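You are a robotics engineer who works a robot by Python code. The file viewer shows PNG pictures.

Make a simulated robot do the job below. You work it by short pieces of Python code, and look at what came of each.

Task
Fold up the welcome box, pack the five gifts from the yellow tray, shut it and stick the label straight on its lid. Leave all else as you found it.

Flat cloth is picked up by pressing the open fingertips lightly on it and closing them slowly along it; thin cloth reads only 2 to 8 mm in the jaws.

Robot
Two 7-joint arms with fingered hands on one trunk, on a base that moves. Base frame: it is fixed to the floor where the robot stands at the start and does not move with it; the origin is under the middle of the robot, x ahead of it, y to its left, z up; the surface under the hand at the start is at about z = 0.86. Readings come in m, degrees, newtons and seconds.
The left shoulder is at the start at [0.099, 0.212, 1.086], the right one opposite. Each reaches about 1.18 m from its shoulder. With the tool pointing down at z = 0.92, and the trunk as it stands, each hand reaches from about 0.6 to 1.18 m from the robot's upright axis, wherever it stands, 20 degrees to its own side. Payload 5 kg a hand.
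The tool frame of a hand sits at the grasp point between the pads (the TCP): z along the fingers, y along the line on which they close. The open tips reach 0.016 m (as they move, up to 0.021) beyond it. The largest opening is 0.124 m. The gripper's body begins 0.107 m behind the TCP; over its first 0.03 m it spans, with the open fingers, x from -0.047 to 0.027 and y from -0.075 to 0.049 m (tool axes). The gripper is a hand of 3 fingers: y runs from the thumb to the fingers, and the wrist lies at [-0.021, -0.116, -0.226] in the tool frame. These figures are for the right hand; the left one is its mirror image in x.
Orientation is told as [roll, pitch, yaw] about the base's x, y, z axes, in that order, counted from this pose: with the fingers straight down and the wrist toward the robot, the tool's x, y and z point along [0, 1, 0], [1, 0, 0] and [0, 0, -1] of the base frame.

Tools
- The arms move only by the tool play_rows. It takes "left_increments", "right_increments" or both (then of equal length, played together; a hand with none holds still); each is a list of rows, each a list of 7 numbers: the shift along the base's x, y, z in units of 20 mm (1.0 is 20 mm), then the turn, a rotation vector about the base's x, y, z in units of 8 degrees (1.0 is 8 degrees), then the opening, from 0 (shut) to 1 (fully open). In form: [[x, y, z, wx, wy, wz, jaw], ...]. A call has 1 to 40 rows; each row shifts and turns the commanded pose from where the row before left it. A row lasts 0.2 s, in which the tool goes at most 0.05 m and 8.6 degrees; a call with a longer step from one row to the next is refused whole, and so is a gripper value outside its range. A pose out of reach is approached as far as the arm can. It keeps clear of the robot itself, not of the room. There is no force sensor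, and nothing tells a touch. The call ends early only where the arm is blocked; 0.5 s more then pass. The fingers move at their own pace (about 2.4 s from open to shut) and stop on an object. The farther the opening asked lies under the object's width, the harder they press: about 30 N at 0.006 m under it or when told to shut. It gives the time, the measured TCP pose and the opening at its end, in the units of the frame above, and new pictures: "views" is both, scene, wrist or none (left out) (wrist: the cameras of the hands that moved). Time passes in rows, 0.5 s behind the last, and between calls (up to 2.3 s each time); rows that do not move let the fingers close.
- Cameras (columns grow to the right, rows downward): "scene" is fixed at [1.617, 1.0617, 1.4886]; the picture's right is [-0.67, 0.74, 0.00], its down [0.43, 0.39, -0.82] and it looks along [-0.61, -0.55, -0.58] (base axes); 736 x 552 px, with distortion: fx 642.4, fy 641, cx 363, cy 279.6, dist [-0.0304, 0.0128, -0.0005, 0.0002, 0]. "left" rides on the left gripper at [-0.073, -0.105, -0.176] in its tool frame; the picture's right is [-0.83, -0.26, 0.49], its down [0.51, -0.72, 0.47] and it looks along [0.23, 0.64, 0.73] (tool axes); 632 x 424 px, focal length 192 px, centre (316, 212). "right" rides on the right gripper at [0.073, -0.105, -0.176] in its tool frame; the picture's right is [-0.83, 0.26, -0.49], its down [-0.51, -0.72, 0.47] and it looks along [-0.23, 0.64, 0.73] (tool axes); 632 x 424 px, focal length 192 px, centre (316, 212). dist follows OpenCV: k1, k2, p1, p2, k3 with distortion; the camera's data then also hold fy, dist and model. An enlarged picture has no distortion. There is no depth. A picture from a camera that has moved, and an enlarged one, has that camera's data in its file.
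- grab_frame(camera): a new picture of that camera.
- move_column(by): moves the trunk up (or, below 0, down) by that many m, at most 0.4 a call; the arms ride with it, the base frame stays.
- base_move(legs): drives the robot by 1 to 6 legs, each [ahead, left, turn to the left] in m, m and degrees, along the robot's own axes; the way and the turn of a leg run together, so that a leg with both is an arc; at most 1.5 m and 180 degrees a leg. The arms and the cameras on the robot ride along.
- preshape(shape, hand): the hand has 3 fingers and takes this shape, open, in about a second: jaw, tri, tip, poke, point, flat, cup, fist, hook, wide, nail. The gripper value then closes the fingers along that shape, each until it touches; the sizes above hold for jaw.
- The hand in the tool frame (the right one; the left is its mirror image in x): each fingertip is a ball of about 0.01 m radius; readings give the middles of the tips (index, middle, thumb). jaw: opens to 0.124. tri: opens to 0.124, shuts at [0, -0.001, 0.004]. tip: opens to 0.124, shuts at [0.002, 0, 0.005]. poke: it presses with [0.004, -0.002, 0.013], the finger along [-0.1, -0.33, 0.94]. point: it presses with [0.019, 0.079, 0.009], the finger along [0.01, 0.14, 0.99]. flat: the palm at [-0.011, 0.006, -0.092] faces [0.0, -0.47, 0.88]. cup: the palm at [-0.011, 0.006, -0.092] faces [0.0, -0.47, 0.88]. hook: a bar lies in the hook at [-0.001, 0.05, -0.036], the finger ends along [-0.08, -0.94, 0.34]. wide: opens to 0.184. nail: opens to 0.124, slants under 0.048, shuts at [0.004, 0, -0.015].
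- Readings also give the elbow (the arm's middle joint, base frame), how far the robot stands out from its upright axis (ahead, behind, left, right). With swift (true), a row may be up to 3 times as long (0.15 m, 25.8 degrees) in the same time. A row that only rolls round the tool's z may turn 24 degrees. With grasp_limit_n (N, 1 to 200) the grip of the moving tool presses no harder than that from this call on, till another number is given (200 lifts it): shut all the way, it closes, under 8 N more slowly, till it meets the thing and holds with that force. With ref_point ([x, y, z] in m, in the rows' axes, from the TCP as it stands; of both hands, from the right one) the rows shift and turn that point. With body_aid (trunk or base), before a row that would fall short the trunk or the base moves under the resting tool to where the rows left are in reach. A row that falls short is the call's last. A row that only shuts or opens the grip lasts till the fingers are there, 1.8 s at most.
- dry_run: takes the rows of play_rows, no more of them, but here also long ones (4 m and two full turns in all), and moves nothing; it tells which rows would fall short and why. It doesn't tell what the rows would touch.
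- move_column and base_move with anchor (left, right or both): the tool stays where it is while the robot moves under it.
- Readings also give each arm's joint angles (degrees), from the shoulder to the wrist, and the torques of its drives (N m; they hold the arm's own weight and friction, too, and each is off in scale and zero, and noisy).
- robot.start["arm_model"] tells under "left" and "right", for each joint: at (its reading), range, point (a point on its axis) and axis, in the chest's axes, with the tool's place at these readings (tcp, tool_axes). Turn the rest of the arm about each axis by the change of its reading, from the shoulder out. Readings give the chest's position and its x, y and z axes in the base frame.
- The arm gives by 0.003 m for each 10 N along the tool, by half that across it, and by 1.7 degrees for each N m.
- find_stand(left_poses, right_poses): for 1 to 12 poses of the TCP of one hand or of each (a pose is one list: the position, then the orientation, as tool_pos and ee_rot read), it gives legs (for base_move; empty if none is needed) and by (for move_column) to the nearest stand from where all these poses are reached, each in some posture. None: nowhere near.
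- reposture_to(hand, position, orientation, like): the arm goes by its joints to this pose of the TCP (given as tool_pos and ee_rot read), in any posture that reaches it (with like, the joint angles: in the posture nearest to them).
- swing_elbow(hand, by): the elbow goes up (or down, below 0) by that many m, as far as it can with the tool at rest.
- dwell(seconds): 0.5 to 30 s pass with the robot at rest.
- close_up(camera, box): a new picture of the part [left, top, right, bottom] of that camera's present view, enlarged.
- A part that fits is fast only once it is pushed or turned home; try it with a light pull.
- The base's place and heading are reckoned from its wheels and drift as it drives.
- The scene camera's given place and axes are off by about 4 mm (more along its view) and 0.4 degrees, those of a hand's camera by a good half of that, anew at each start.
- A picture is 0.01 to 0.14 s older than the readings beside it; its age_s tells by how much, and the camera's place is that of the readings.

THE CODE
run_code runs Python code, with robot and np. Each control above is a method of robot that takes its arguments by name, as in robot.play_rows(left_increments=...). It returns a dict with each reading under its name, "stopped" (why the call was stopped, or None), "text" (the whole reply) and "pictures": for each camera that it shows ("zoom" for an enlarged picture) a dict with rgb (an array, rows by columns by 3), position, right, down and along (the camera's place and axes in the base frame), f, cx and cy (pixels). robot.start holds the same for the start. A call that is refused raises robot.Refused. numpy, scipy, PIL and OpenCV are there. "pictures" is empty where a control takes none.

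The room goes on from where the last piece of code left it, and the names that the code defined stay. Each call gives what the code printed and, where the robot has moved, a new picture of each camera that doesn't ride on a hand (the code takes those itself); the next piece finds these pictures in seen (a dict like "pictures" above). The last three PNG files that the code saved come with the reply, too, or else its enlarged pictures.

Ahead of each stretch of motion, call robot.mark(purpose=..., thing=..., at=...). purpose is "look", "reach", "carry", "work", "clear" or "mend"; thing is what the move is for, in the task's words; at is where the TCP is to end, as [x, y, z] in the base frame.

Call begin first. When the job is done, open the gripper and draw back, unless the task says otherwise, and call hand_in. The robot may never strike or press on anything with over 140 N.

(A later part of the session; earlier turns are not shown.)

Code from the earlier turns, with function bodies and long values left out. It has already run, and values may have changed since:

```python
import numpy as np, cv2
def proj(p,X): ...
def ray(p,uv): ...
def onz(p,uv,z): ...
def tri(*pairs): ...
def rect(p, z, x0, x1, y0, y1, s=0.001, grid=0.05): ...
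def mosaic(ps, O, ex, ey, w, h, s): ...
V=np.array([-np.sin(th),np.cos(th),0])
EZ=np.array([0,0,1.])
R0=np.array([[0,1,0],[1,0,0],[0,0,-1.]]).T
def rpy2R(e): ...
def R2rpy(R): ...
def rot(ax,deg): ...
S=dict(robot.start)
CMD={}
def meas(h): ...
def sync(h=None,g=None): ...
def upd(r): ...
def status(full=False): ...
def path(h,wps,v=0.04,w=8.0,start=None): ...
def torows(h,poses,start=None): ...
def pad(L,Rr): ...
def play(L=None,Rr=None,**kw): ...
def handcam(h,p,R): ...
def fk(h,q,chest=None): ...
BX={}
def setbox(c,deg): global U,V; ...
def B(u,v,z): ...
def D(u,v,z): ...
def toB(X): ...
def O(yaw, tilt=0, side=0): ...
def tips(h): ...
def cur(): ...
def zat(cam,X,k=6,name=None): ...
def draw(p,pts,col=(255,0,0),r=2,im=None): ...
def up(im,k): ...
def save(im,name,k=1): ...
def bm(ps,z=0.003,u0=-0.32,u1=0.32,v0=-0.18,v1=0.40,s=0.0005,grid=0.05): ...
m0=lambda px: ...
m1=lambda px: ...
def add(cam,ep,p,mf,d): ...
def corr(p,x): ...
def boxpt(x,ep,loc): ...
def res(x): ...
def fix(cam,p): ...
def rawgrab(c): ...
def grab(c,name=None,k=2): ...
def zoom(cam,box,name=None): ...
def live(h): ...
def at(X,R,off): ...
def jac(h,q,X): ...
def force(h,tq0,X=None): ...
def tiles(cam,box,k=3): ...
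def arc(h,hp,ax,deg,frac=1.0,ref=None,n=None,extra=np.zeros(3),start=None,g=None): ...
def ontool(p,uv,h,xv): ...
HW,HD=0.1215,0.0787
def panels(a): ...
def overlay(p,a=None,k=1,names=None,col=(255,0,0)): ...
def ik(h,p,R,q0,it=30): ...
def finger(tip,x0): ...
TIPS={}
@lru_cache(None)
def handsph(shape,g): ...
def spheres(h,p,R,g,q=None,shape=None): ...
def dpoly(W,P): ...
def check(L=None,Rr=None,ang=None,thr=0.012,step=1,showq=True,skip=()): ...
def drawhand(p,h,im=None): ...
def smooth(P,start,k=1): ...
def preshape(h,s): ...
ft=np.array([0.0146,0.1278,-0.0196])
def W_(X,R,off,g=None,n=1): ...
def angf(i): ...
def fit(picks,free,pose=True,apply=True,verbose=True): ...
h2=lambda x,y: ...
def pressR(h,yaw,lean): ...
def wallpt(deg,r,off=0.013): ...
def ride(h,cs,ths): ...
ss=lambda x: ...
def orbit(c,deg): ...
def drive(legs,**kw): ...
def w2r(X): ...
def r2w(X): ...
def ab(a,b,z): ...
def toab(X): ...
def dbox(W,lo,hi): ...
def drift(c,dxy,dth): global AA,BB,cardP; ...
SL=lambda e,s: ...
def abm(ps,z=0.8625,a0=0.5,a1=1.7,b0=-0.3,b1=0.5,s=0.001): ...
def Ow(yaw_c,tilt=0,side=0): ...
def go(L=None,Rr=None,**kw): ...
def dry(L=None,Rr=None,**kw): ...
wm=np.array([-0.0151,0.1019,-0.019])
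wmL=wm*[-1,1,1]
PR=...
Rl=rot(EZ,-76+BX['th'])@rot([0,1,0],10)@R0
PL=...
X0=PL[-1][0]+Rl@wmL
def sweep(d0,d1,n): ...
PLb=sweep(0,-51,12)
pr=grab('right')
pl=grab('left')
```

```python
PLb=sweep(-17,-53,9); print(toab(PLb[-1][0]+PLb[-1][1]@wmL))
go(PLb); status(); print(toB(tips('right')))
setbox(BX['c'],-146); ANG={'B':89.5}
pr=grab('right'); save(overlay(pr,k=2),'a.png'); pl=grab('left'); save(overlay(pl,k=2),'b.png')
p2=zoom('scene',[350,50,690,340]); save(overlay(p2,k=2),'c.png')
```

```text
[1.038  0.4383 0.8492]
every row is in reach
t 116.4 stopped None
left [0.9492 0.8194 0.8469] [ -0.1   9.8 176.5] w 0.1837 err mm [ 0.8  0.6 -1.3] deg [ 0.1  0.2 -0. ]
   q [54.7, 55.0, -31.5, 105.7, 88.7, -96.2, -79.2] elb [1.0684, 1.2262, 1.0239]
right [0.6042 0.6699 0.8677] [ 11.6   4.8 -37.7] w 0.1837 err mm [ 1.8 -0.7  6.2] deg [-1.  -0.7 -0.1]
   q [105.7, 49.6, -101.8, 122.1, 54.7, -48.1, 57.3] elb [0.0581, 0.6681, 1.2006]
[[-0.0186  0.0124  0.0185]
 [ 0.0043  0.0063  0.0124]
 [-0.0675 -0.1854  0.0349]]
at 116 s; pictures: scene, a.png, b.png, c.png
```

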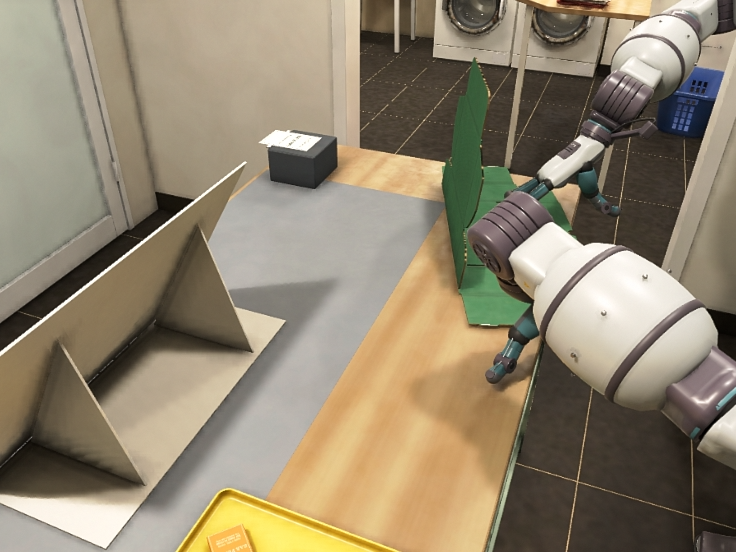

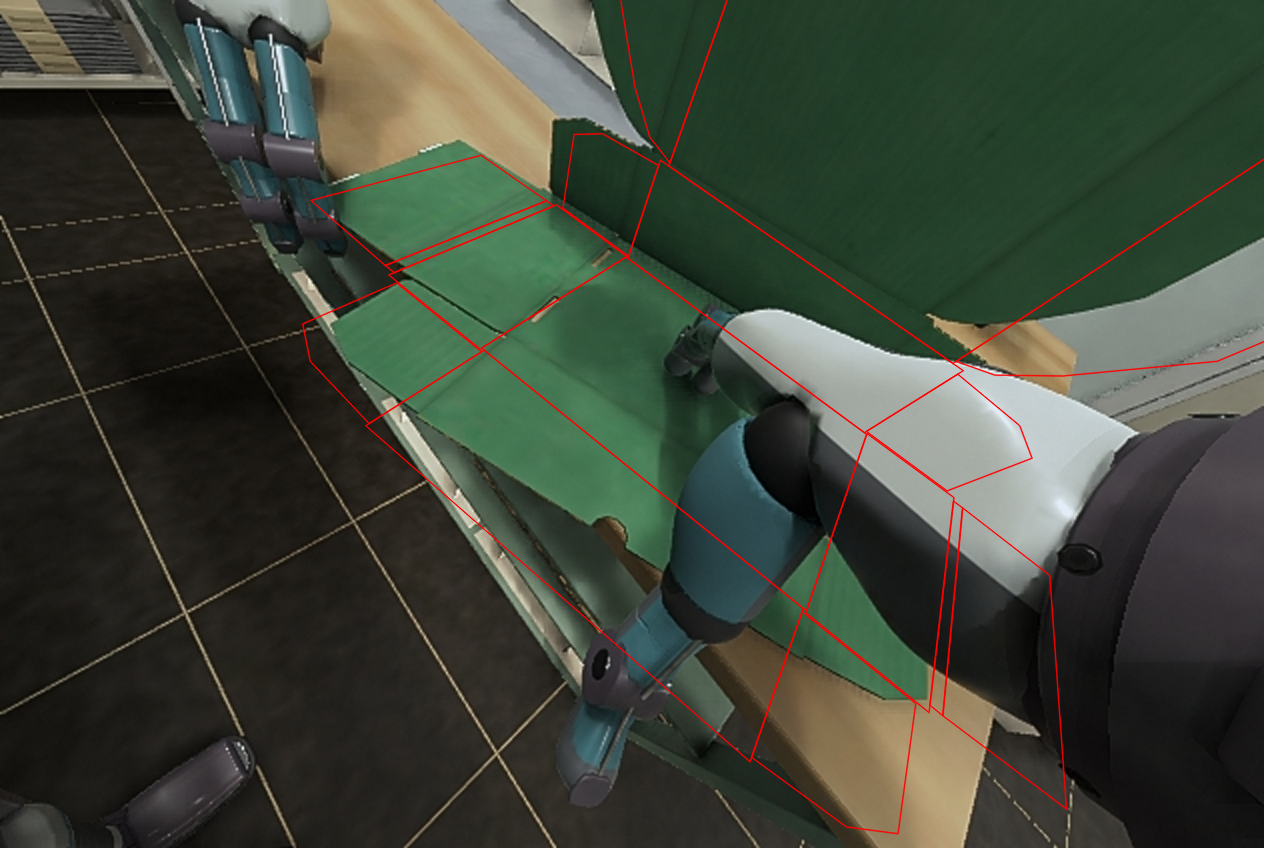

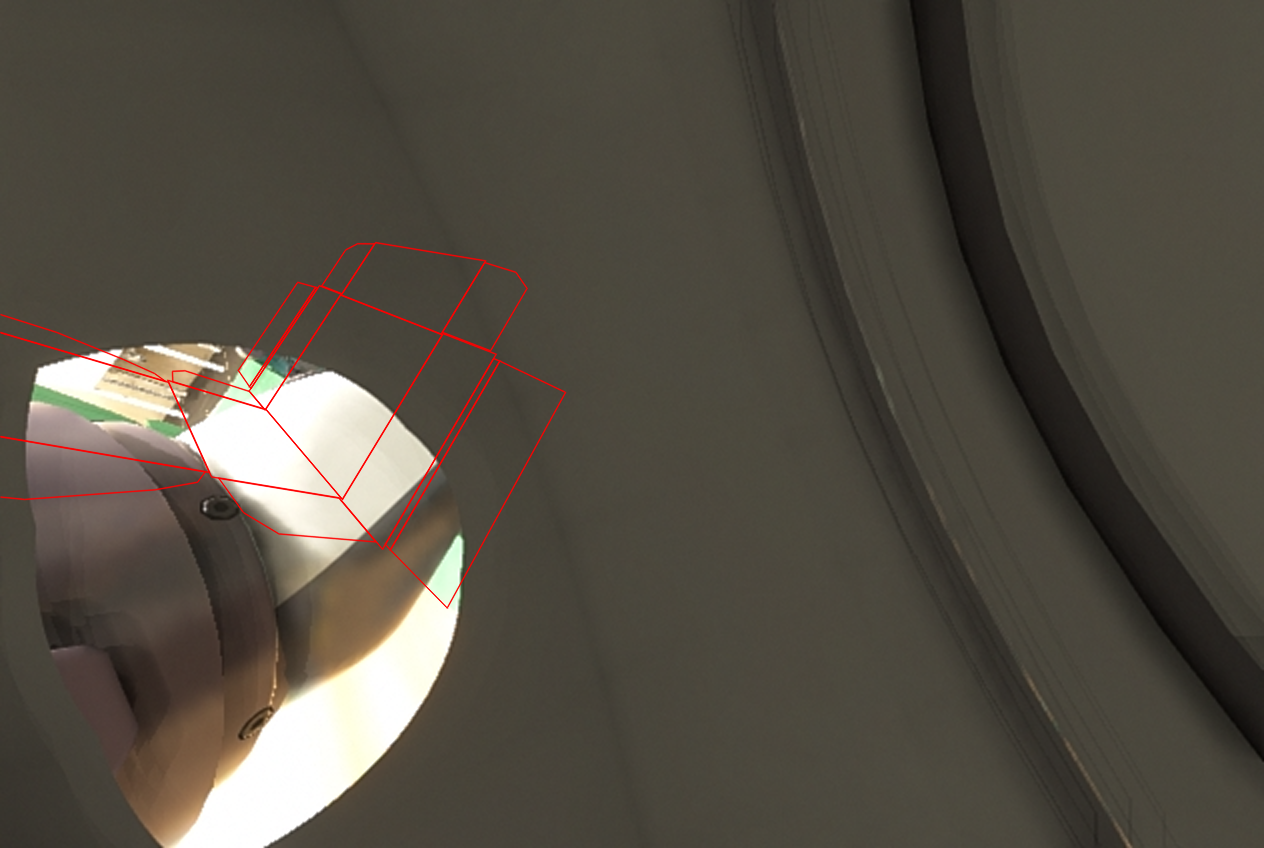

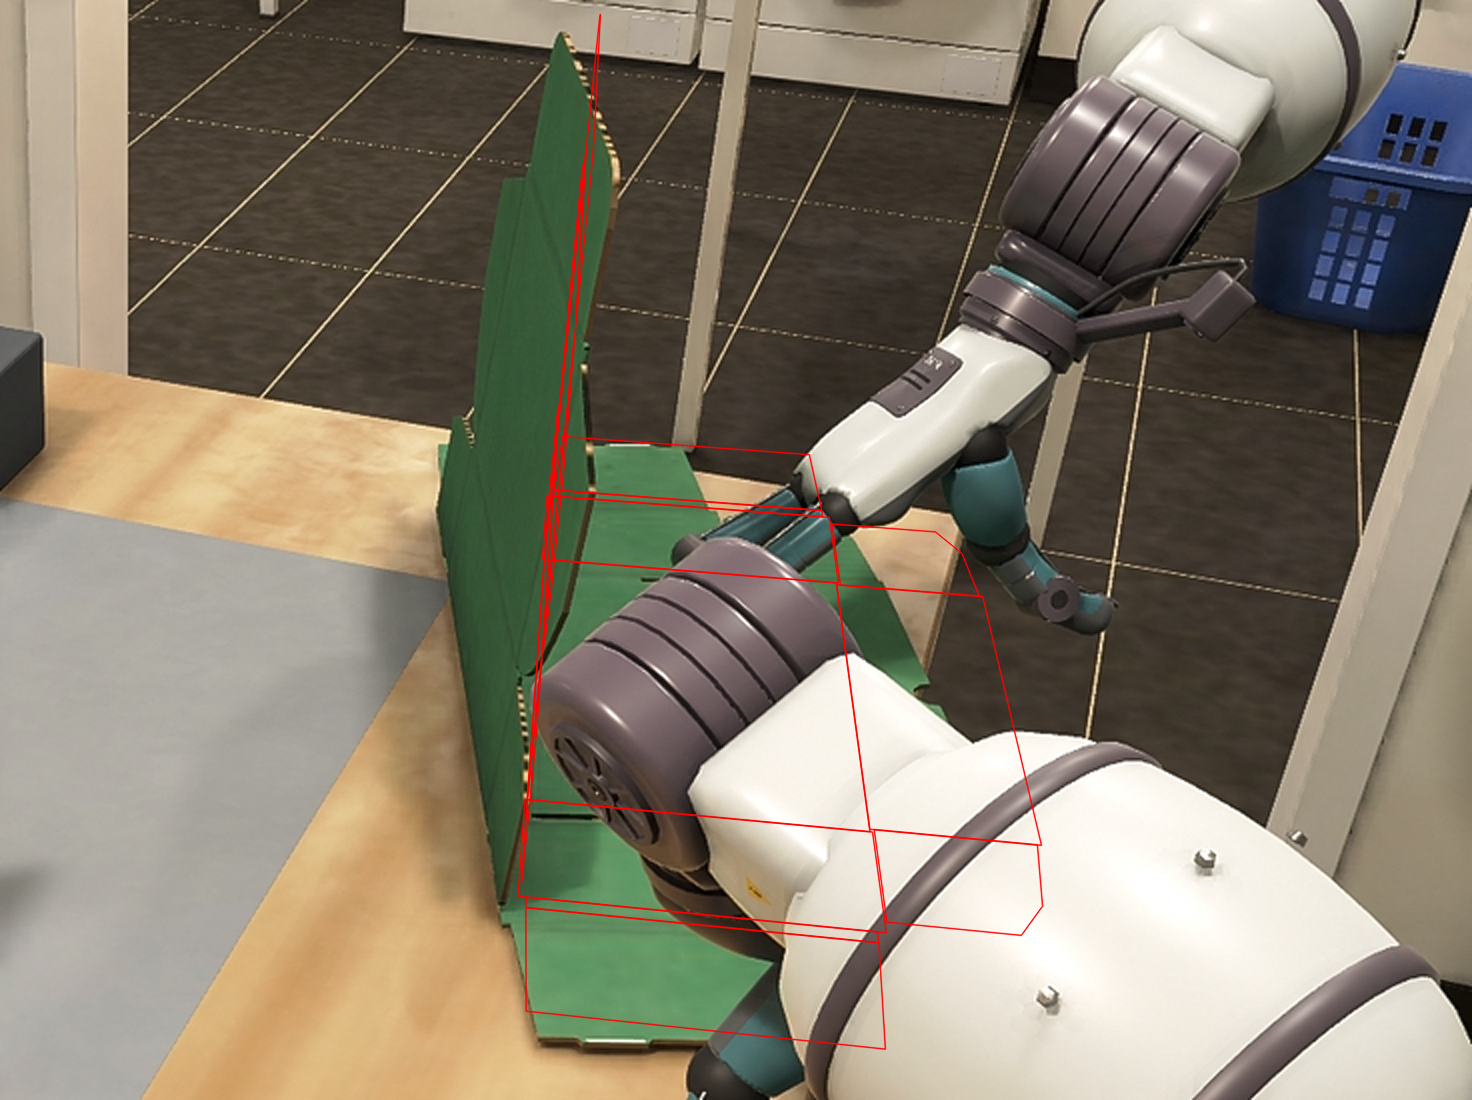

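```python
setbox(BX['c']-EZ*0.001,BX['th'])
fit([(pr,SL(-1,1),0,h2(601,258)),(pr,SL(-1,-1),0,h2(545,308)),(pr,'In',2,h2(459,140)),(pr,'F',3,h2(409,415)),(pr,'eFn',2,h2(333,322)),(pr,'eFf',2,h2(928,698)),(pr,'eFf',3,h2(884,698)),(pr,'eBn',2,h2(553,121)),(pr,'df',3,h2(1145,297))],['B'])
print(BX,toab(BX['c']),toB(tips('left')))
fit([(p2,'In',2,h2(537,1040)),(p2,'If',1,h2(685,448)),(p2,'If',2,h2(438,446)),(p2,'Sn',2,h2(498,908)),(p2,'df',4,h2(503,180)),(p2,'dn',4,h2(595,490))],['B'],apply=False)
for n in('F','If','In'): print(n,toab(np.array([B(*q) for q in panels(ANG)[n]]))[:,:2].round(3).tolist())
```

```text
dxy,dth [ 30.3 -21.9   8. ] {'B': 96.3} res mm [ 0.3 -0.7 -1.3  0.4  0.6  4.   3.  -0.2 -1.2  1.8 -3.3 -0.5 -1.  -0.4 -0.2 -0.3  0.9 -0.3]
{'c': array([0.7001, 0.5766, 0.8602]), 'th': np.float64(-138.04683569810115)} [0.8182 0.2743 0.8602] [[-0.2819 -0.0934 -0.0116]
 [-0.2639 -0.0758 -0.0132]
 [-0.4164  0.056   0.0234]]
dxy,dth [-4.  -2.3 -0. ] {'B': 95.4} res mm [-0.5 -1.1 -1.7 -0.6  0.5 -1.6  1.4  4.9  1.8 -1.6 -1.6 -1.2]
F [[0.903, 0.39], [0.679, 0.307], [0.652, 0.379], [0.876, 0.462]]
If [[0.596, 0.273], [0.528, 0.245], [0.579, 0.108], [0.649, 0.131]]
In [[0.987, 0.418], [1.058, 0.441], [1.108, 0.304], [1.04, 0.275]]
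at 116 s; pictures: none, as the robot has not moved
```

```python
Rh=rot(EZ,180+BX['th'])@rot([0,1,0],-1.0)@rot([1,0,0],-8)@R0
print('z dir v',Rh[:,2]@V,[(Rh@np.array(t))[2].round(4) for t in TIPS['wide']])
wi=np.array([0.009,0.101,-0.019])
PR=path('right',[(CMD['right'][0]+EZ*0.025,None,None,2),W_(B(0.05,0.025,0.035),Rh,wm,1.0,8),W_(B(0.05,0.025,0.018),Rh,wm,1.0,2),W_(B(0.05,0.025,0.0075),Rh,wm,1.0,2)],v=0.03)
Rl=O(25,15)
PL=smooth(path('left',[(CMD['left'][0]-V*0.02+EZ*0.05,None,None,2),(B(-0.22,-0.22,0.05),Rl,None,8)],v=0.04),CMD['left'])
check(PL,PR); dry(PL,PR)
```

```text
z dir v 0.13917310096006547 [np.float64(0.0191), np.float64(0.0224), np.float64(0.0174)]
('left', 'In') rows 0-0 min 7 mm at 0 mid3 ['mid3']
('right', 'table') rows 0-16 min -9 mm at 16 th2 ['mid3', 'th2']
('right', 'base') rows 0-16 min -10 mm at 16 idx3 ['idx3', 'mid3']
('left', 'IK') rows 10-16 min -74 mm at 16  ['']
('right', 'If') rows 13-16 min -10 mm at 16 th2 ['th2']
left 17 q [ 20.  68. -22. 144.  37. -47.  24.] elbowB [-0.82   -0.3613  0.2105]
right 17 q [104.  38. -95.  76. 123. -62. -89.] elbowB [ 0.3685 -0.4156  0.3192]
left hand would fall short: row 11, 12 (row 11: joint 4 at its end (1 is at the shoulder); short by 0.015 m and 5.0 degrees; the last pose is in reach with the trunk moved by 0.05 m; with body_aid the robot looks for a place from which the rows are in reach)
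at 116 s; pictures: scene
```

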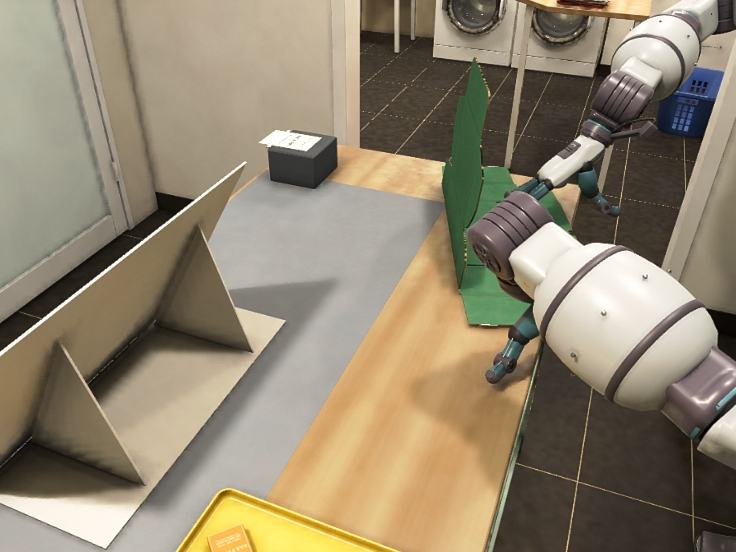

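```python
from contextlib import contextmanager
@contextmanager
def stand(a,b,hd,dz=0):
    sv={k:S[k] for k in('chest position','chest axes')}
    x,y,h0=S['robot x, y, heading']; M=rot(EZ,hd-h0); c=ab(a,b,0)
    S['chest position']=c+M@(np.array(sv['chest position'])-[x,y,0])+EZ*dz; S['chest axes']=(M@np.array(sv['chest axes']).T).T
    try: yield
    finally: S.update(sv)
ptL=np.array([-0.019,0.079,-0.001]); mir=np.array([-1,1,1])
def keys(h):
    s=-1 if h=='left' else 1; Y=lambda y:(y if h=='left' else 180-y); m=[1,1,1] if h=='left' else mir
    K=[((.085,-.175,-.02),20,33,ft),((.085,-.06,.055),20,15,ft),((.175,-.093,.035),25,20,ptL),((.108,-.023,.035),0,20,ptL),((.175,.093,.035),-25,25,ptL),((.28,-.07,-.02),20,33,ft),((.2,0,.13),0,45,np.array([0,.07,0])),((.115,0,.04),0,0,np.zeros(3))]
    return [(at(B(s*p[0],p[1],p[2]),O(Y(y),T),o*m),O(Y(y),T)) for p,y,T,o in K]
q0={'left':[50,50,-30,110,85,-80,-50],'right':[90,50,-70,100,90,-60,-50]}
for st in [(0.81,0.99,-69,0),(0.81,0.99,-69,0.1),(0.68,0.99,-55,0),(0.68,0.99,-55,0.1),(0.58,0.99,-48,0),(0.58,0.99,-48,0.1)]:
    with stand(*st):
        print(st)
        for h in('left','right'):
            o=[]
            for p,R in keys(h):
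                q,e=ik(h,p,R,q0[h],80); o.append('%3d/%4d%s'%(q[3],q[5],'!' if e>0.003 else ' '))
            print('  ',h,' '.join(o))
```

```text
(0.81, 0.99, -69, 0)
   left 129/ -16  132/ -48  133/ -32  108/ -58   64/ -92  115/ -24  106/ -52  107/ -80 
   right  92/ -55   93/ -60   86/ -60   60/ -85    4/-115!  45/ -86   31/-108   77/ -80 
(0.81, 0.99, -69, 0.1)
   left 116/  -5  124/ -41  125/ -27  101/ -54   54/ -90  103/ -29   98/ -54  102/ -72 
   right  80/ -57   85/ -57   78/ -58   50/ -84    5/-115!   8/ -98   19/-110!  72/ -75 
(0.68, 0.99, -55, 0)
   left 120/ -27  120/ -55  120/ -45   93/ -72   30/-105  100/ -45   88/ -72   96/ -85 
   right 104/ -37  104/ -46  100/ -44   74/ -72    6/-115!  70/ -65   59/ -88   85/ -72 
(0.68, 0.99, -55, 0.1)
   left 108/ -29  113/ -49  112/ -40   86/ -69    6/-103!  88/ -49   79/ -73   91/ -79 
   right  92/ -40   97/ -41   92/ -41   66/ -70    7/-111!  55/ -69   47/ -91   80/ -66 
(0.58, 0.99, -48, 0)
   left 111/ -40  110/ -62  108/ -55   80/ -81    6/-111!  85/ -61   71/ -85   86/ -89 
   right 109/ -26  108/ -39  105/ -35   78/ -65    6/-112!  80/ -53   67/ -78   86/ -68 
(0.58, 0.99, -48, 0.1)
   left  99/ -42  103/ -57  101/ -51   72/ -78    6/-107!  72/ -64   62/ -87   81/ -82 
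   right  97/ -30  101/ -34   98/ -31   70/ -63    6/-107!  67/ -57   57/ -80   81/ -63
at 116 s; pictures: none, as the robot has not moved
```

```python
Rl=O(-15,15)
PL=smooth(path('left',[(CMD['left'][0]-V*0.015+EZ*0.05,None,None,2),(B(-0.27,-0.13,0.03),Rl,None,5)],v=0.04),CMD['left'])
Rh=rot(EZ,180+BX['th'])@rot([0,1,0],-0.3)@rot([1,0,0],-8)@R0
Rh=Rh if Rh[:,2]@V>0 else None
print([(Rh@np.array(t))[2].round(4) for t in TIPS['wide']])
Rh=rot(EZ,180+BX['th'])@rot([0,1,0],-0.0)@rot([1,0,0],-8)@R0
PR=path('right',[(CMD['right'][0]+EZ*0.025,None,None,2),W_(B(0.05,0.0,0.035),Rh,wi,1.0,8),W_(B(0.05,0.0,0.018),Rh,wi,1.0,2),W_(B(0.05,0.0,0.006),Rh,wi,1.0,2)],v=0.03)
print([toB(PR[-1][0]+Rh@np.array(t)) for t in TIPS['wide']])
check(PL,PR); dry(PL,PR)
```

```text
[np.float64(0.0178), np.float64(0.0212), np.float64(0.0187)]
[array([0.0495, 0.0002, 0.0057]), array([0.0491, 0.0239, 0.0091]), array([0.254 , 0.0089, 0.0076])]
('left', 'In') rows 0-0 min 5 mm at 0 mid3 ['mid3']
('right', 'table') rows 0-16 min -6 mm at 16 idx3 ['idx3', 'mid3']
('right', 'base') rows 0-16 min -8 mm at 16 idx3 ['idx3', 'mid3']
('right', 'If') rows 14-16 min -6 mm at 16 th2 ['th2']
left 17 q [ 34.  66. -21. 123. 105. -60. -55.] elbowB [-0.7932 -0.3167  0.2012]
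right 17 q [104.  38. -95.  77. 122. -62. -88.] elbowB [ 0.3695 -0.4159  0.3229]
every row is in reach
at 116 s; pictures: scene
```

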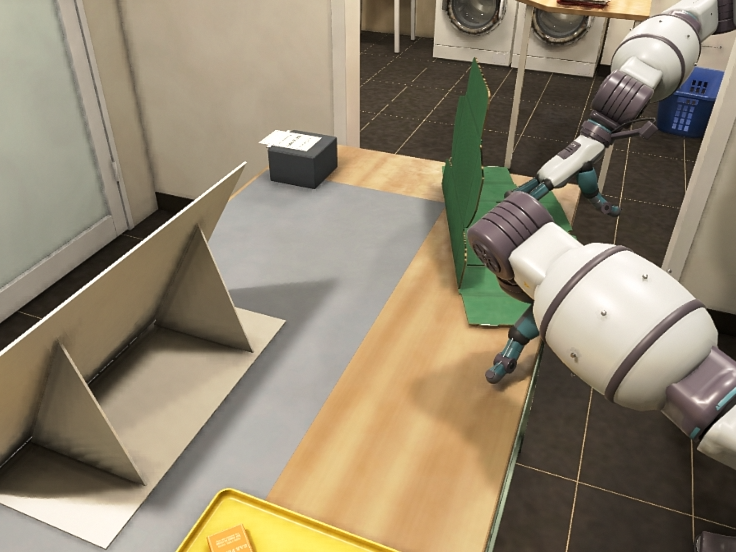

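```python
Rh=rot(EZ,180+BX['th'])@rot([0,1,0],-0.7)@rot([1,0,0],-8)@R0
PR=path('right',[(CMD['right'][0]+EZ*0.025,None,None,2),W_(B(0.05,0.0,0.035),Rh,wi,1.0,8),W_(B(0.05,0.0,0.018),Rh,wi,1.0,2),W_(B(0.05,0.0,0.006),Rh,wi,1.0,2)],v=0.03)
robot.mark(purpose='reach',thing='the box floor (hold it) and the front wall',at=list(PR[-1][0]))
go(PL,PR); preshape('left','flat'); status(True); print(toB(tips('right')))
pr=grab('right'); save(overlay(pr,k=2),'a.png'); pl=grab('left'); save(overlay(pl,k=2),'b.png')
```

```text
every row is in reach
left flat [[-0.0159, 0.1182, -0.0295], [0.0148, 0.1304, -0.0232], [-0.0669, 0.0604, -0.0561]] 0.119
t 121.2 stopped None
left [0.811  0.8572 0.8891] [  -0.1  -14.8 -153.1] w 0.119 err mm [-3.   3.5 -1.1] deg [ 0.2 -0.1 -0.1]
   q [29.8, 59.6, -13.6, 123.4, 100.3, -66.3, -53.5] elb [1.0514, 1.3483, 1.0181]
   tips [[-0.0159, 0.1182, -0.0295], [0.0148, 0.1304, -0.0232], [-0.0669, 0.0604, -0.0561]] tq [21.75, 27.41, 17.74, 11.71, 1.87, 0.8, -0.03]
right [0.5971 0.4661 0.8535] [-8.1 -0.4 42. ] w 0.1831 err mm [ 1.4 -1.1  6.1] deg [-0.3  0.2  0. ]
   q [100.9, 38.2, -89.6, 76.3, 118.2, -64.2, -86.8] elb [0.1475, 0.6404, 1.1661]
   tips [[0.0088, 0.1026, -0.0198], [-0.016, 0.1014, -0.018], [0.0003, -0.1029, -0.0204]] tq [25.42, 4.74, 18.73, 0.39, 0.78, -0.62, -0.01]
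[[0.048  0.0017 0.0124]
 [0.0492 0.0265 0.0141]
 [0.2535 0.0102 0.0127]]
at 121 s; pictures: scene, a.png, b.png
```

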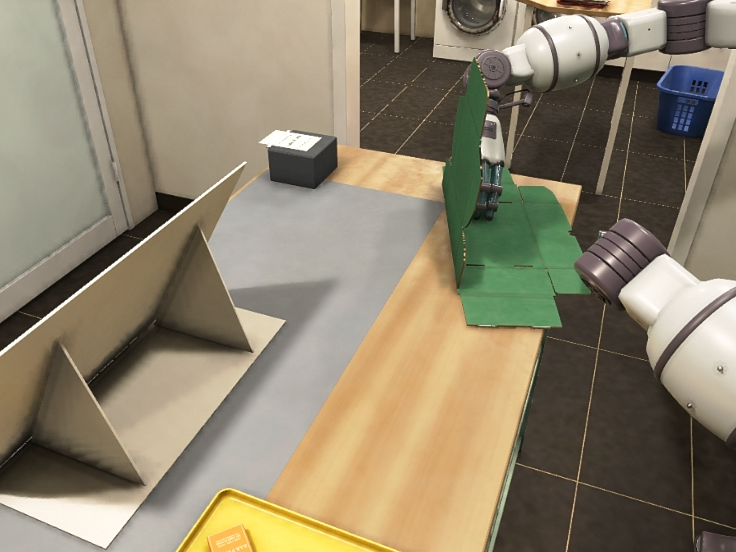

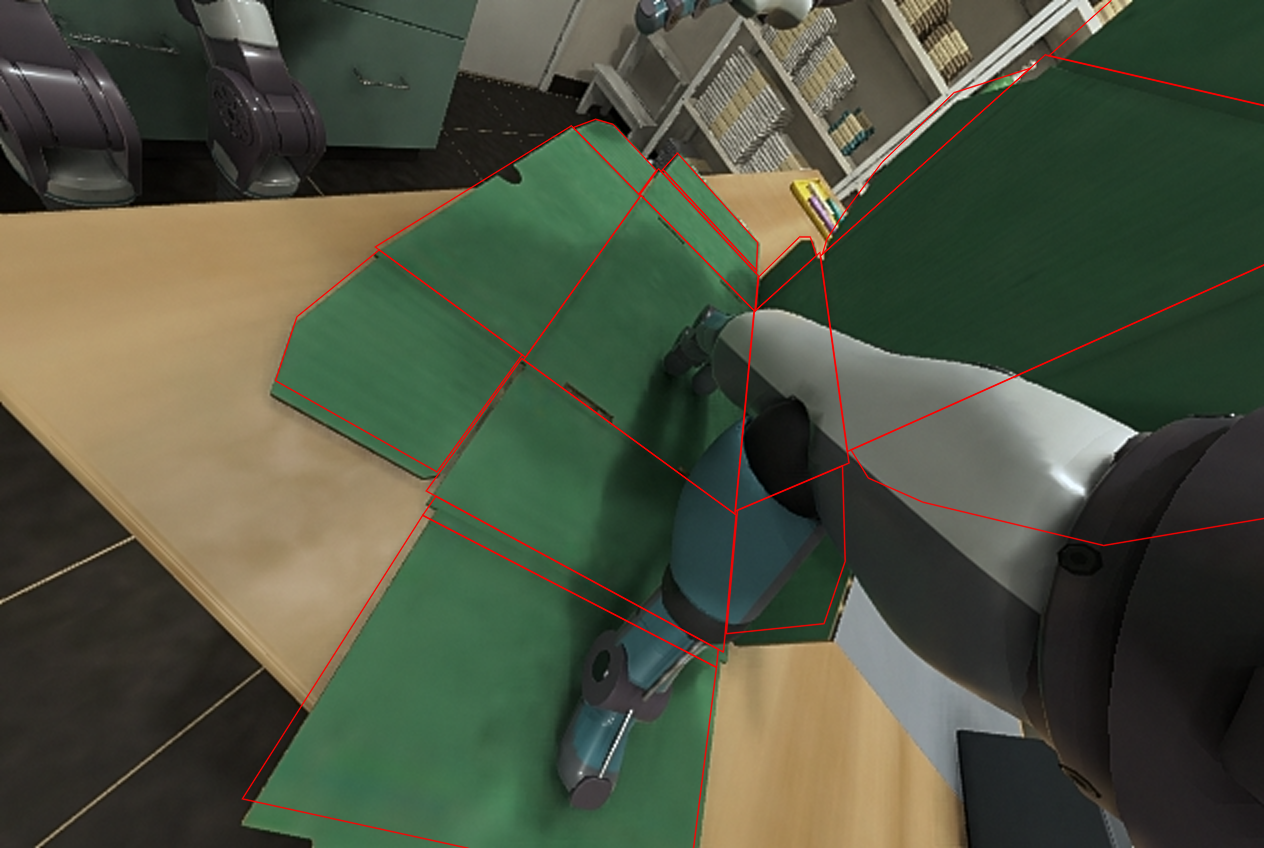

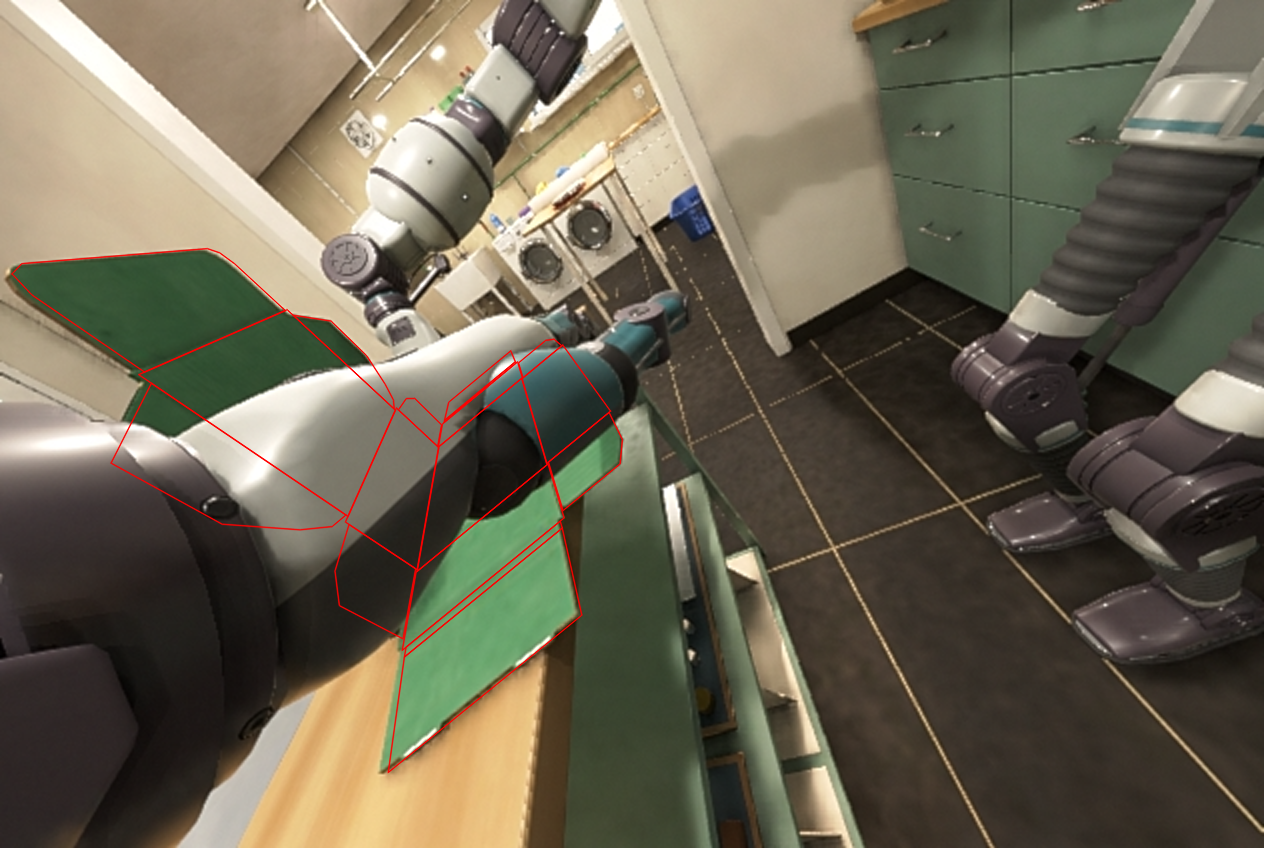

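```python
ft=np.array([0.0148,0.1304,-0.0232]); TIPS['flat']=[[0.0159,0.1182,-0.0295],[-0.0148,0.1304,-0.0232],[0.061,0.0634,-0.0549]]; handsph.cache_clear()
drift(BX['c'],[0.003,0.002],0)
def fw(deg,r,u,off=0.013):
    v,z=wallpt(deg,r,off); return B(u,-v,z)
PL=path('left',[W_(B(-0.125,-0.185,0.045),O(12,25),ft,None,4),W_(B(-0.115,-0.18,-0.02),O(20,30),ft,None,3),W_(B(-0.095,-0.137,-0.018),O(22,30),ft,None,2),W_(B(-0.092,-0.137,0.018),O(22,28),ft,None,3)],v=0.03)
n0=len(PL)
arcs=((42,26),(56,24),(70,21),(84,18),(96,15),(107,13),(114,12),(119,12),(119,12),(119,12))
PL+=path('left',[W_(fw(a,0.056,-0.085),O(25,T),ft) for a,T in arcs],start=PL[-1],v=0.03)
def angF(i):
    X=toB(PL[i][0]+PL[i][1]@ft); d=np.array([-X[1]-HD,X[2]-0.003]); return dict(ANG,F=max(0,np.degrees(np.arctan2(d[1],d[0])+np.arcsin(0.013/np.linalg.norm(d)))) if i>7 else 0)
check(PL,None,angF); dry(PL)
```

```text
('right', 'table') rows 0-21 min -6 mm at 0 th2 ['th2']
('right', 'base') rows 0-21 min -8 mm at 0 idx3 ['idx3']
('right', 'If') rows 0-21 min -8 mm at 0 th2 ['th2']
('left', 'F') rows 7-21 min -11 mm at 10 mid2 ['mid2', 'mid3']
('left', 'eFn') rows 7-14 min -11 mm at 10 mid2 ['mid2']
('left', 'table') rows 8-10 min 11 mm at 9 mid3 ['mid3']
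left 22 q [ 25.  42. -14. 136.  48. -66.  -2.] elbowB [-0.6989 -0.3879  0.0446]
every row is in reach
at 121 s; pictures: scene
```

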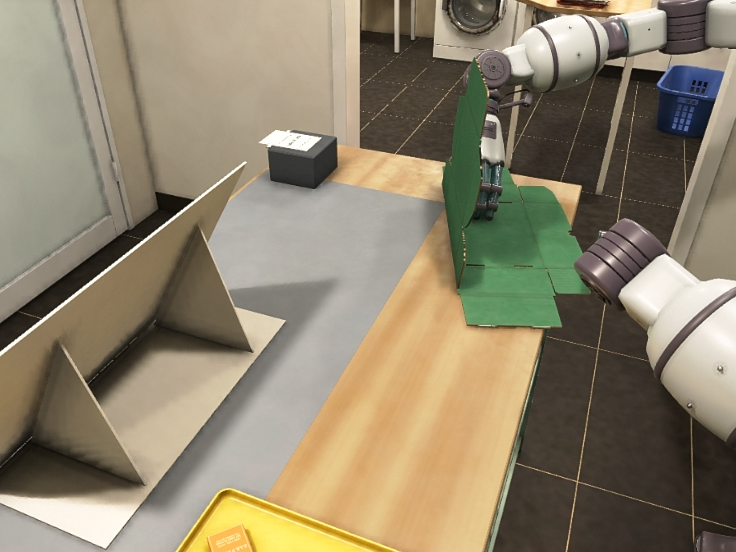

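```python
robot.mark(purpose='work',thing='the front wall of the box',at=list(PL[-1][0]))
go(PL); status(True); print(toB(tips('left')))
ANG['F']=118
pr=grab('right'); save(overlay(pr,k=2),'a.png'); p2=zoom('scene',[420,140,660,340]); save(overlay(p2,k=2),'b.png')
```

```text
every row is in reach
t 126.0 stopped None
left [0.754  0.801  0.8674] [  -0.1  -12.1 -113.2] w 0.119 err mm [-1.7  2.1 -1.3] deg [-0.1  0.1 -0.2]
   q [22.8, 35.8, -9.0, 136.2, 47.6, -70.7, -7.5] elb [0.9191, 1.3318, 0.8688]
   tips [[-0.0159, 0.1182, -0.0295], [0.0148, 0.1304, -0.0232], [-0.0507, 0.0683, -0.0581]] tq [17.56, 16.58, 12.58, 15.98, 0.74, 1.59, -0.06]
right [0.5969 0.4667 0.8537] [-8.  -0.3 41.8] w 0.1838 err mm [ 1.2 -0.5  6.3] deg [-0.3  0.3 -0.2]
   q [101.8, 38.3, -90.7, 76.6, 118.9, -63.7, -86.7] elb [0.1453, 0.6397, 1.1727]
   tips [[0.0095, 0.1002, -0.0188], [-0.016, 0.1014, -0.018], [0.0003, -0.1029, -0.0204]] tq [25.51, 5.29, 18.7, 0.11, 0.65, -0.3, -0.22]
[[-0.0842 -0.0993  0.0608]
 [-0.085  -0.0659  0.0572]
 [-0.1193 -0.1539  0.0784]]
at 126 s; pictures: scene, a.png, b.png
```

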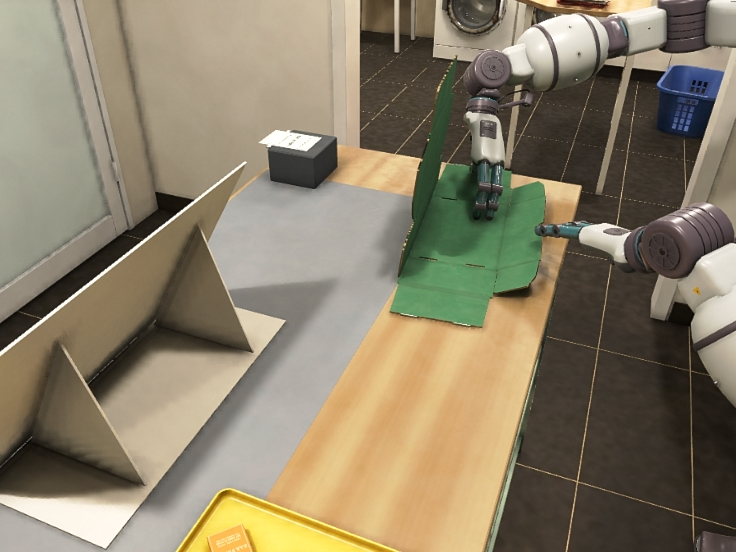

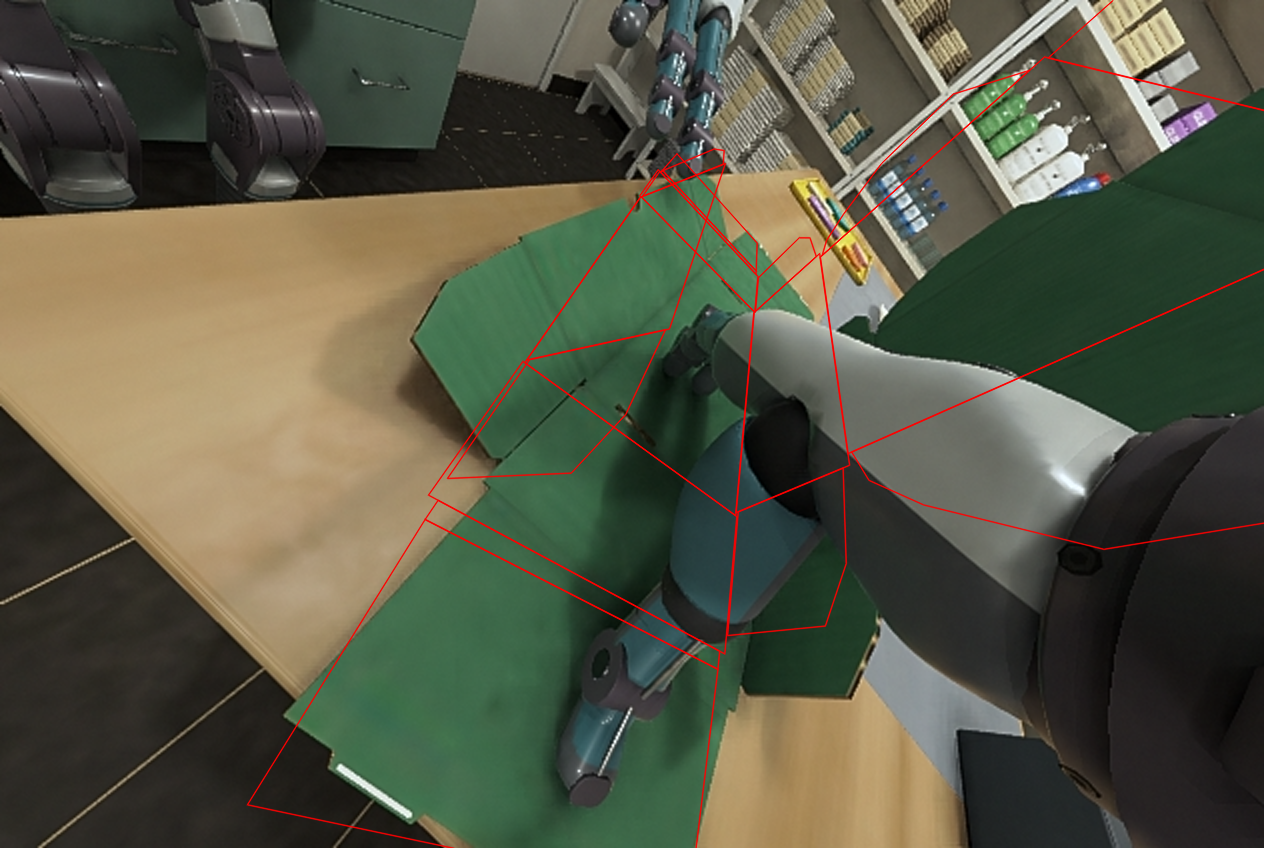

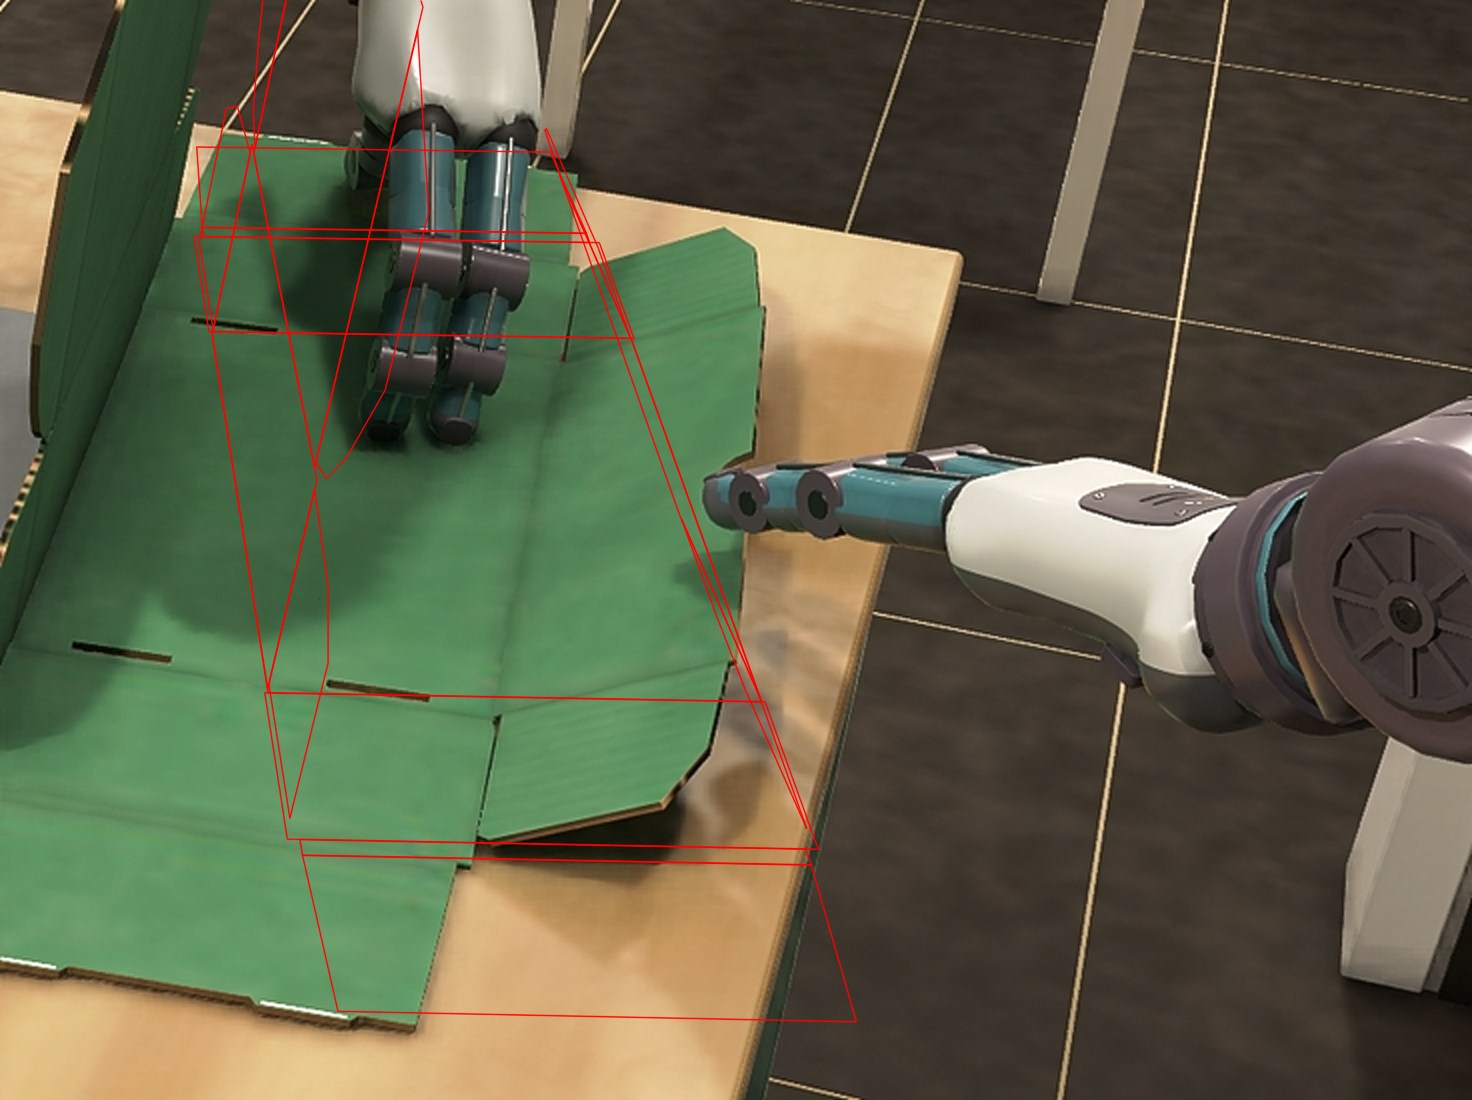

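```python
ANG['F']=20; setbox(BX['c']+V*0.045,BX['th']-15)
fit([(p2,SL(-1,1),0,h2(122,653)),(p2,SL(-1,-1),0,h2(378,691)),(p2,SL(1,1),0,h2(234,325)),(p2,'In',1,h2(416,1023)),(p2,'F',3,h2(730,661)),(p2,'F',2,h2(763,307)),(p2,'eFn',2,h2(663,802)),(pr,'If',1,h2(286,716)),(pr,'eFf',2,h2(414,340)),(pr,'F',2,h2(521,237)),(pr,'eBf',2,h2(851,696))],['F','B'])
print(BX,toab(BX['c']),toB(tips('right')))
TQ=np.array(S['right_joint torques'])
PR=path('right',[(CMD['right'][0]-EZ*0.005,None,None,2)])
robot.mark(purpose='mend',thing='the box floor (hold it harder)',at=list(PR[-1][0]))
go(None,PR); status(True); print(toB(tips('right')),force('right',TQ))
for n in('F','If','In'): print(n,toab(np.array([B(*q) for q in panels(ANG)[n]])).round(3).tolist())
```

```text
dxy,dth [  3.7 -13.4   1.9] {'F': 24.0, 'B': 91.6} res mm [-0.4 -1.6 -0.4 -1.9 -2.1 -1.   0.6 -1.1  0.9 -1.1 -1.8 -0.2  0.   0.   0.5 -2.4 -0.7 -1.2 -2.  -0.3  1.1 -1.2]
{'c': array([0.7339, 0.5297, 0.8602]), 'th': np.float64(-151.19458224123875)} [0.8288 0.2175 0.8602] [[ 0.0555 -0.0451  0.0113]
 [ 0.0487 -0.0206  0.0141]
 [ 0.2515  0.0093  0.0131]]
every row is in reach
t 126.6 stopped None
left [0.7542 0.8024 0.8665] [   0.   -12.1 -113.2] w 0.119 err mm [-1.5  3.5 -2.2] deg [-0.1  0.  -0.2]
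   q [22.8, 35.8, -9.0, 136.2, 47.6, -70.7, -7.5] elb [0.9191, 1.3318, 0.8688]
   tips [[-0.0159, 0.1182, -0.0295], [0.0148, 0.1304, -0.0232], [-0.0507, 0.0683, -0.0581]] tq [17.78, 16.31, 12.45, 15.46, 0.72, 1.6, -0.08]
right [0.5974 0.4664 0.853 ] [-8.1 -0.4 41.8] w 0.184 err mm [ 1.7 -0.8 10.6] deg [-0.3  0.2 -0.2]
   q [101.6, 38.2, -90.5, 76.3, 118.9, -63.7, -87.0] elb [0.1481, 0.644, 1.1683]
   tips [[0.0086, 0.1018, -0.0188], [-0.0156, 0.1013, -0.0185], [0.0003, -0.1044, -0.0194]] tq [22.18, 3.7, 14.97, -0.99, -0.11, -0.08, -0.39]
[[ 0.0535 -0.0441  0.0109]
 [ 0.0486 -0.0206  0.014 ]
 [ 0.2526  0.0102  0.0112]] [ 0.8 -1.6  7.1]
F [[0.937, 0.311, 0.863], [0.7, 0.281, 0.863], [0.692, 0.35, 0.894], [0.929, 0.38, 0.894]]
If [[0.612, 0.267, 0.863], [0.54, 0.255, 0.863], [0.558, 0.11, 0.863], [0.631, 0.116, 0.863]]
In [[1.026, 0.319, 0.863], [1.1, 0.325, 0.863], [1.118, 0.18, 0.863], [1.045, 0.168, 0.863]]
at 127 s; pictures: scene
```

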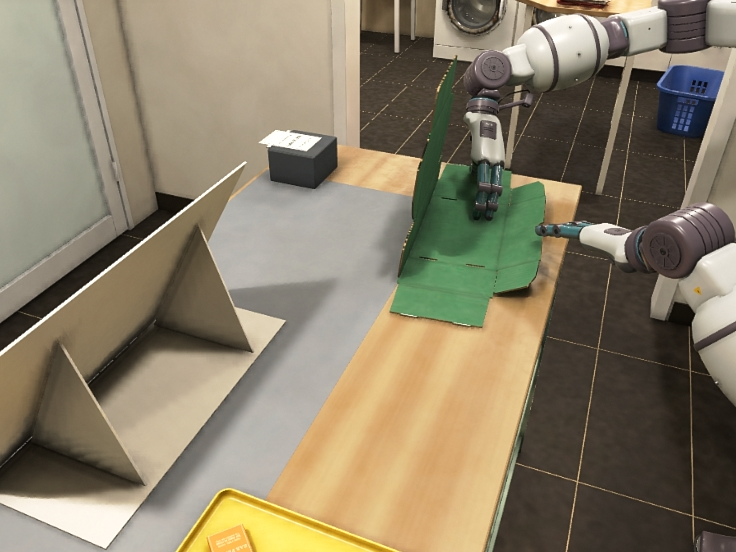

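```python
def holdR(h,yaw,lean,bias=0.002):
    m=np.array([1,1,1]) if h=='right' else mir
    T=[np.array(t)*m for t in TIPS['wide']]
    best=None
    for a in np.arange(-8,8,0.1):
        R=rot(EZ,yaw+BX['th'])@rot([0,1,0],a)@rot([1,0,0],lean)@R0
        f=min(T[:2],key=lambda t:(R@t)[2]); e=abs((R@(T[2]-f))[2]+bias)
        if best is None or e<best[0]: best=(e,R,f)
    return best[1:]
Rh,wi=holdR('right',180,-22,0.001); print(Rh[:,2]@V,wi)
PR=path('right',[(CMD['right'][0]+EZ*0.022,None,None,2),W_(B(0.04,0.025,0.028),Rh,wi,1.0,4),W_(B(0.04,0.025,0.014),Rh,wi,1.0,1),W_(B(0.04,0.025,-0.001),Rh,wi,1.0,3)],v=0.03)
print([toB(PR[-1][0]+Rh@np.array(t)) for t in TIPS['wide']])
sv=CMD['right']; CMD['right']=PR[-1]
cT=ab(0.825,0.328,BX['c'][2]); n=7; s=np.linspace(0,1,n+1)[1:]
PR+=ride('right',[BX['c']+(cT-BX['c'])*ss(x) for x in s],[BX['th']]*n); CMD['right']=sv
c0=BX['c'].copy(); setbox(cT,BX['th'])
PL=path('left',[W_(B(-0.15,-0.16,0.08),O(15,25),ft,None,4),W_(B(-0.13,-0.185,0.045),O(15,25),ft,None,4)],v=0.03)
setbox(c0,BX['th'])
check(PL,PR,skip=['base','If']); dry(PL,PR)
```

```text
0.37460659341591207 [ 0.0088  0.1015 -0.0187]
[array([ 0.04 ,  0.025, -0.001]), array([0.0398, 0.0472, 0.008 ]), array([ 0.2445,  0.0329, -0.0021])]
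('right', 'table') rows 0-16 min -14 mm at 13 th2 ['th2']
('right', 'F') rows 14-16 min -10 mm at 16 idx3 ['idx3']
left 17 q [ -5.  43.  12. 132.  93. -58. -59.] elbowB [-0.626  -0.7691  0.088 ]
right 17 q [ 99.  51. -94. 101.  99. -36. -65.] elbowB [ 0.5299 -0.4608  0.3096]
every row is in reach
at 127 s; pictures: scene
```

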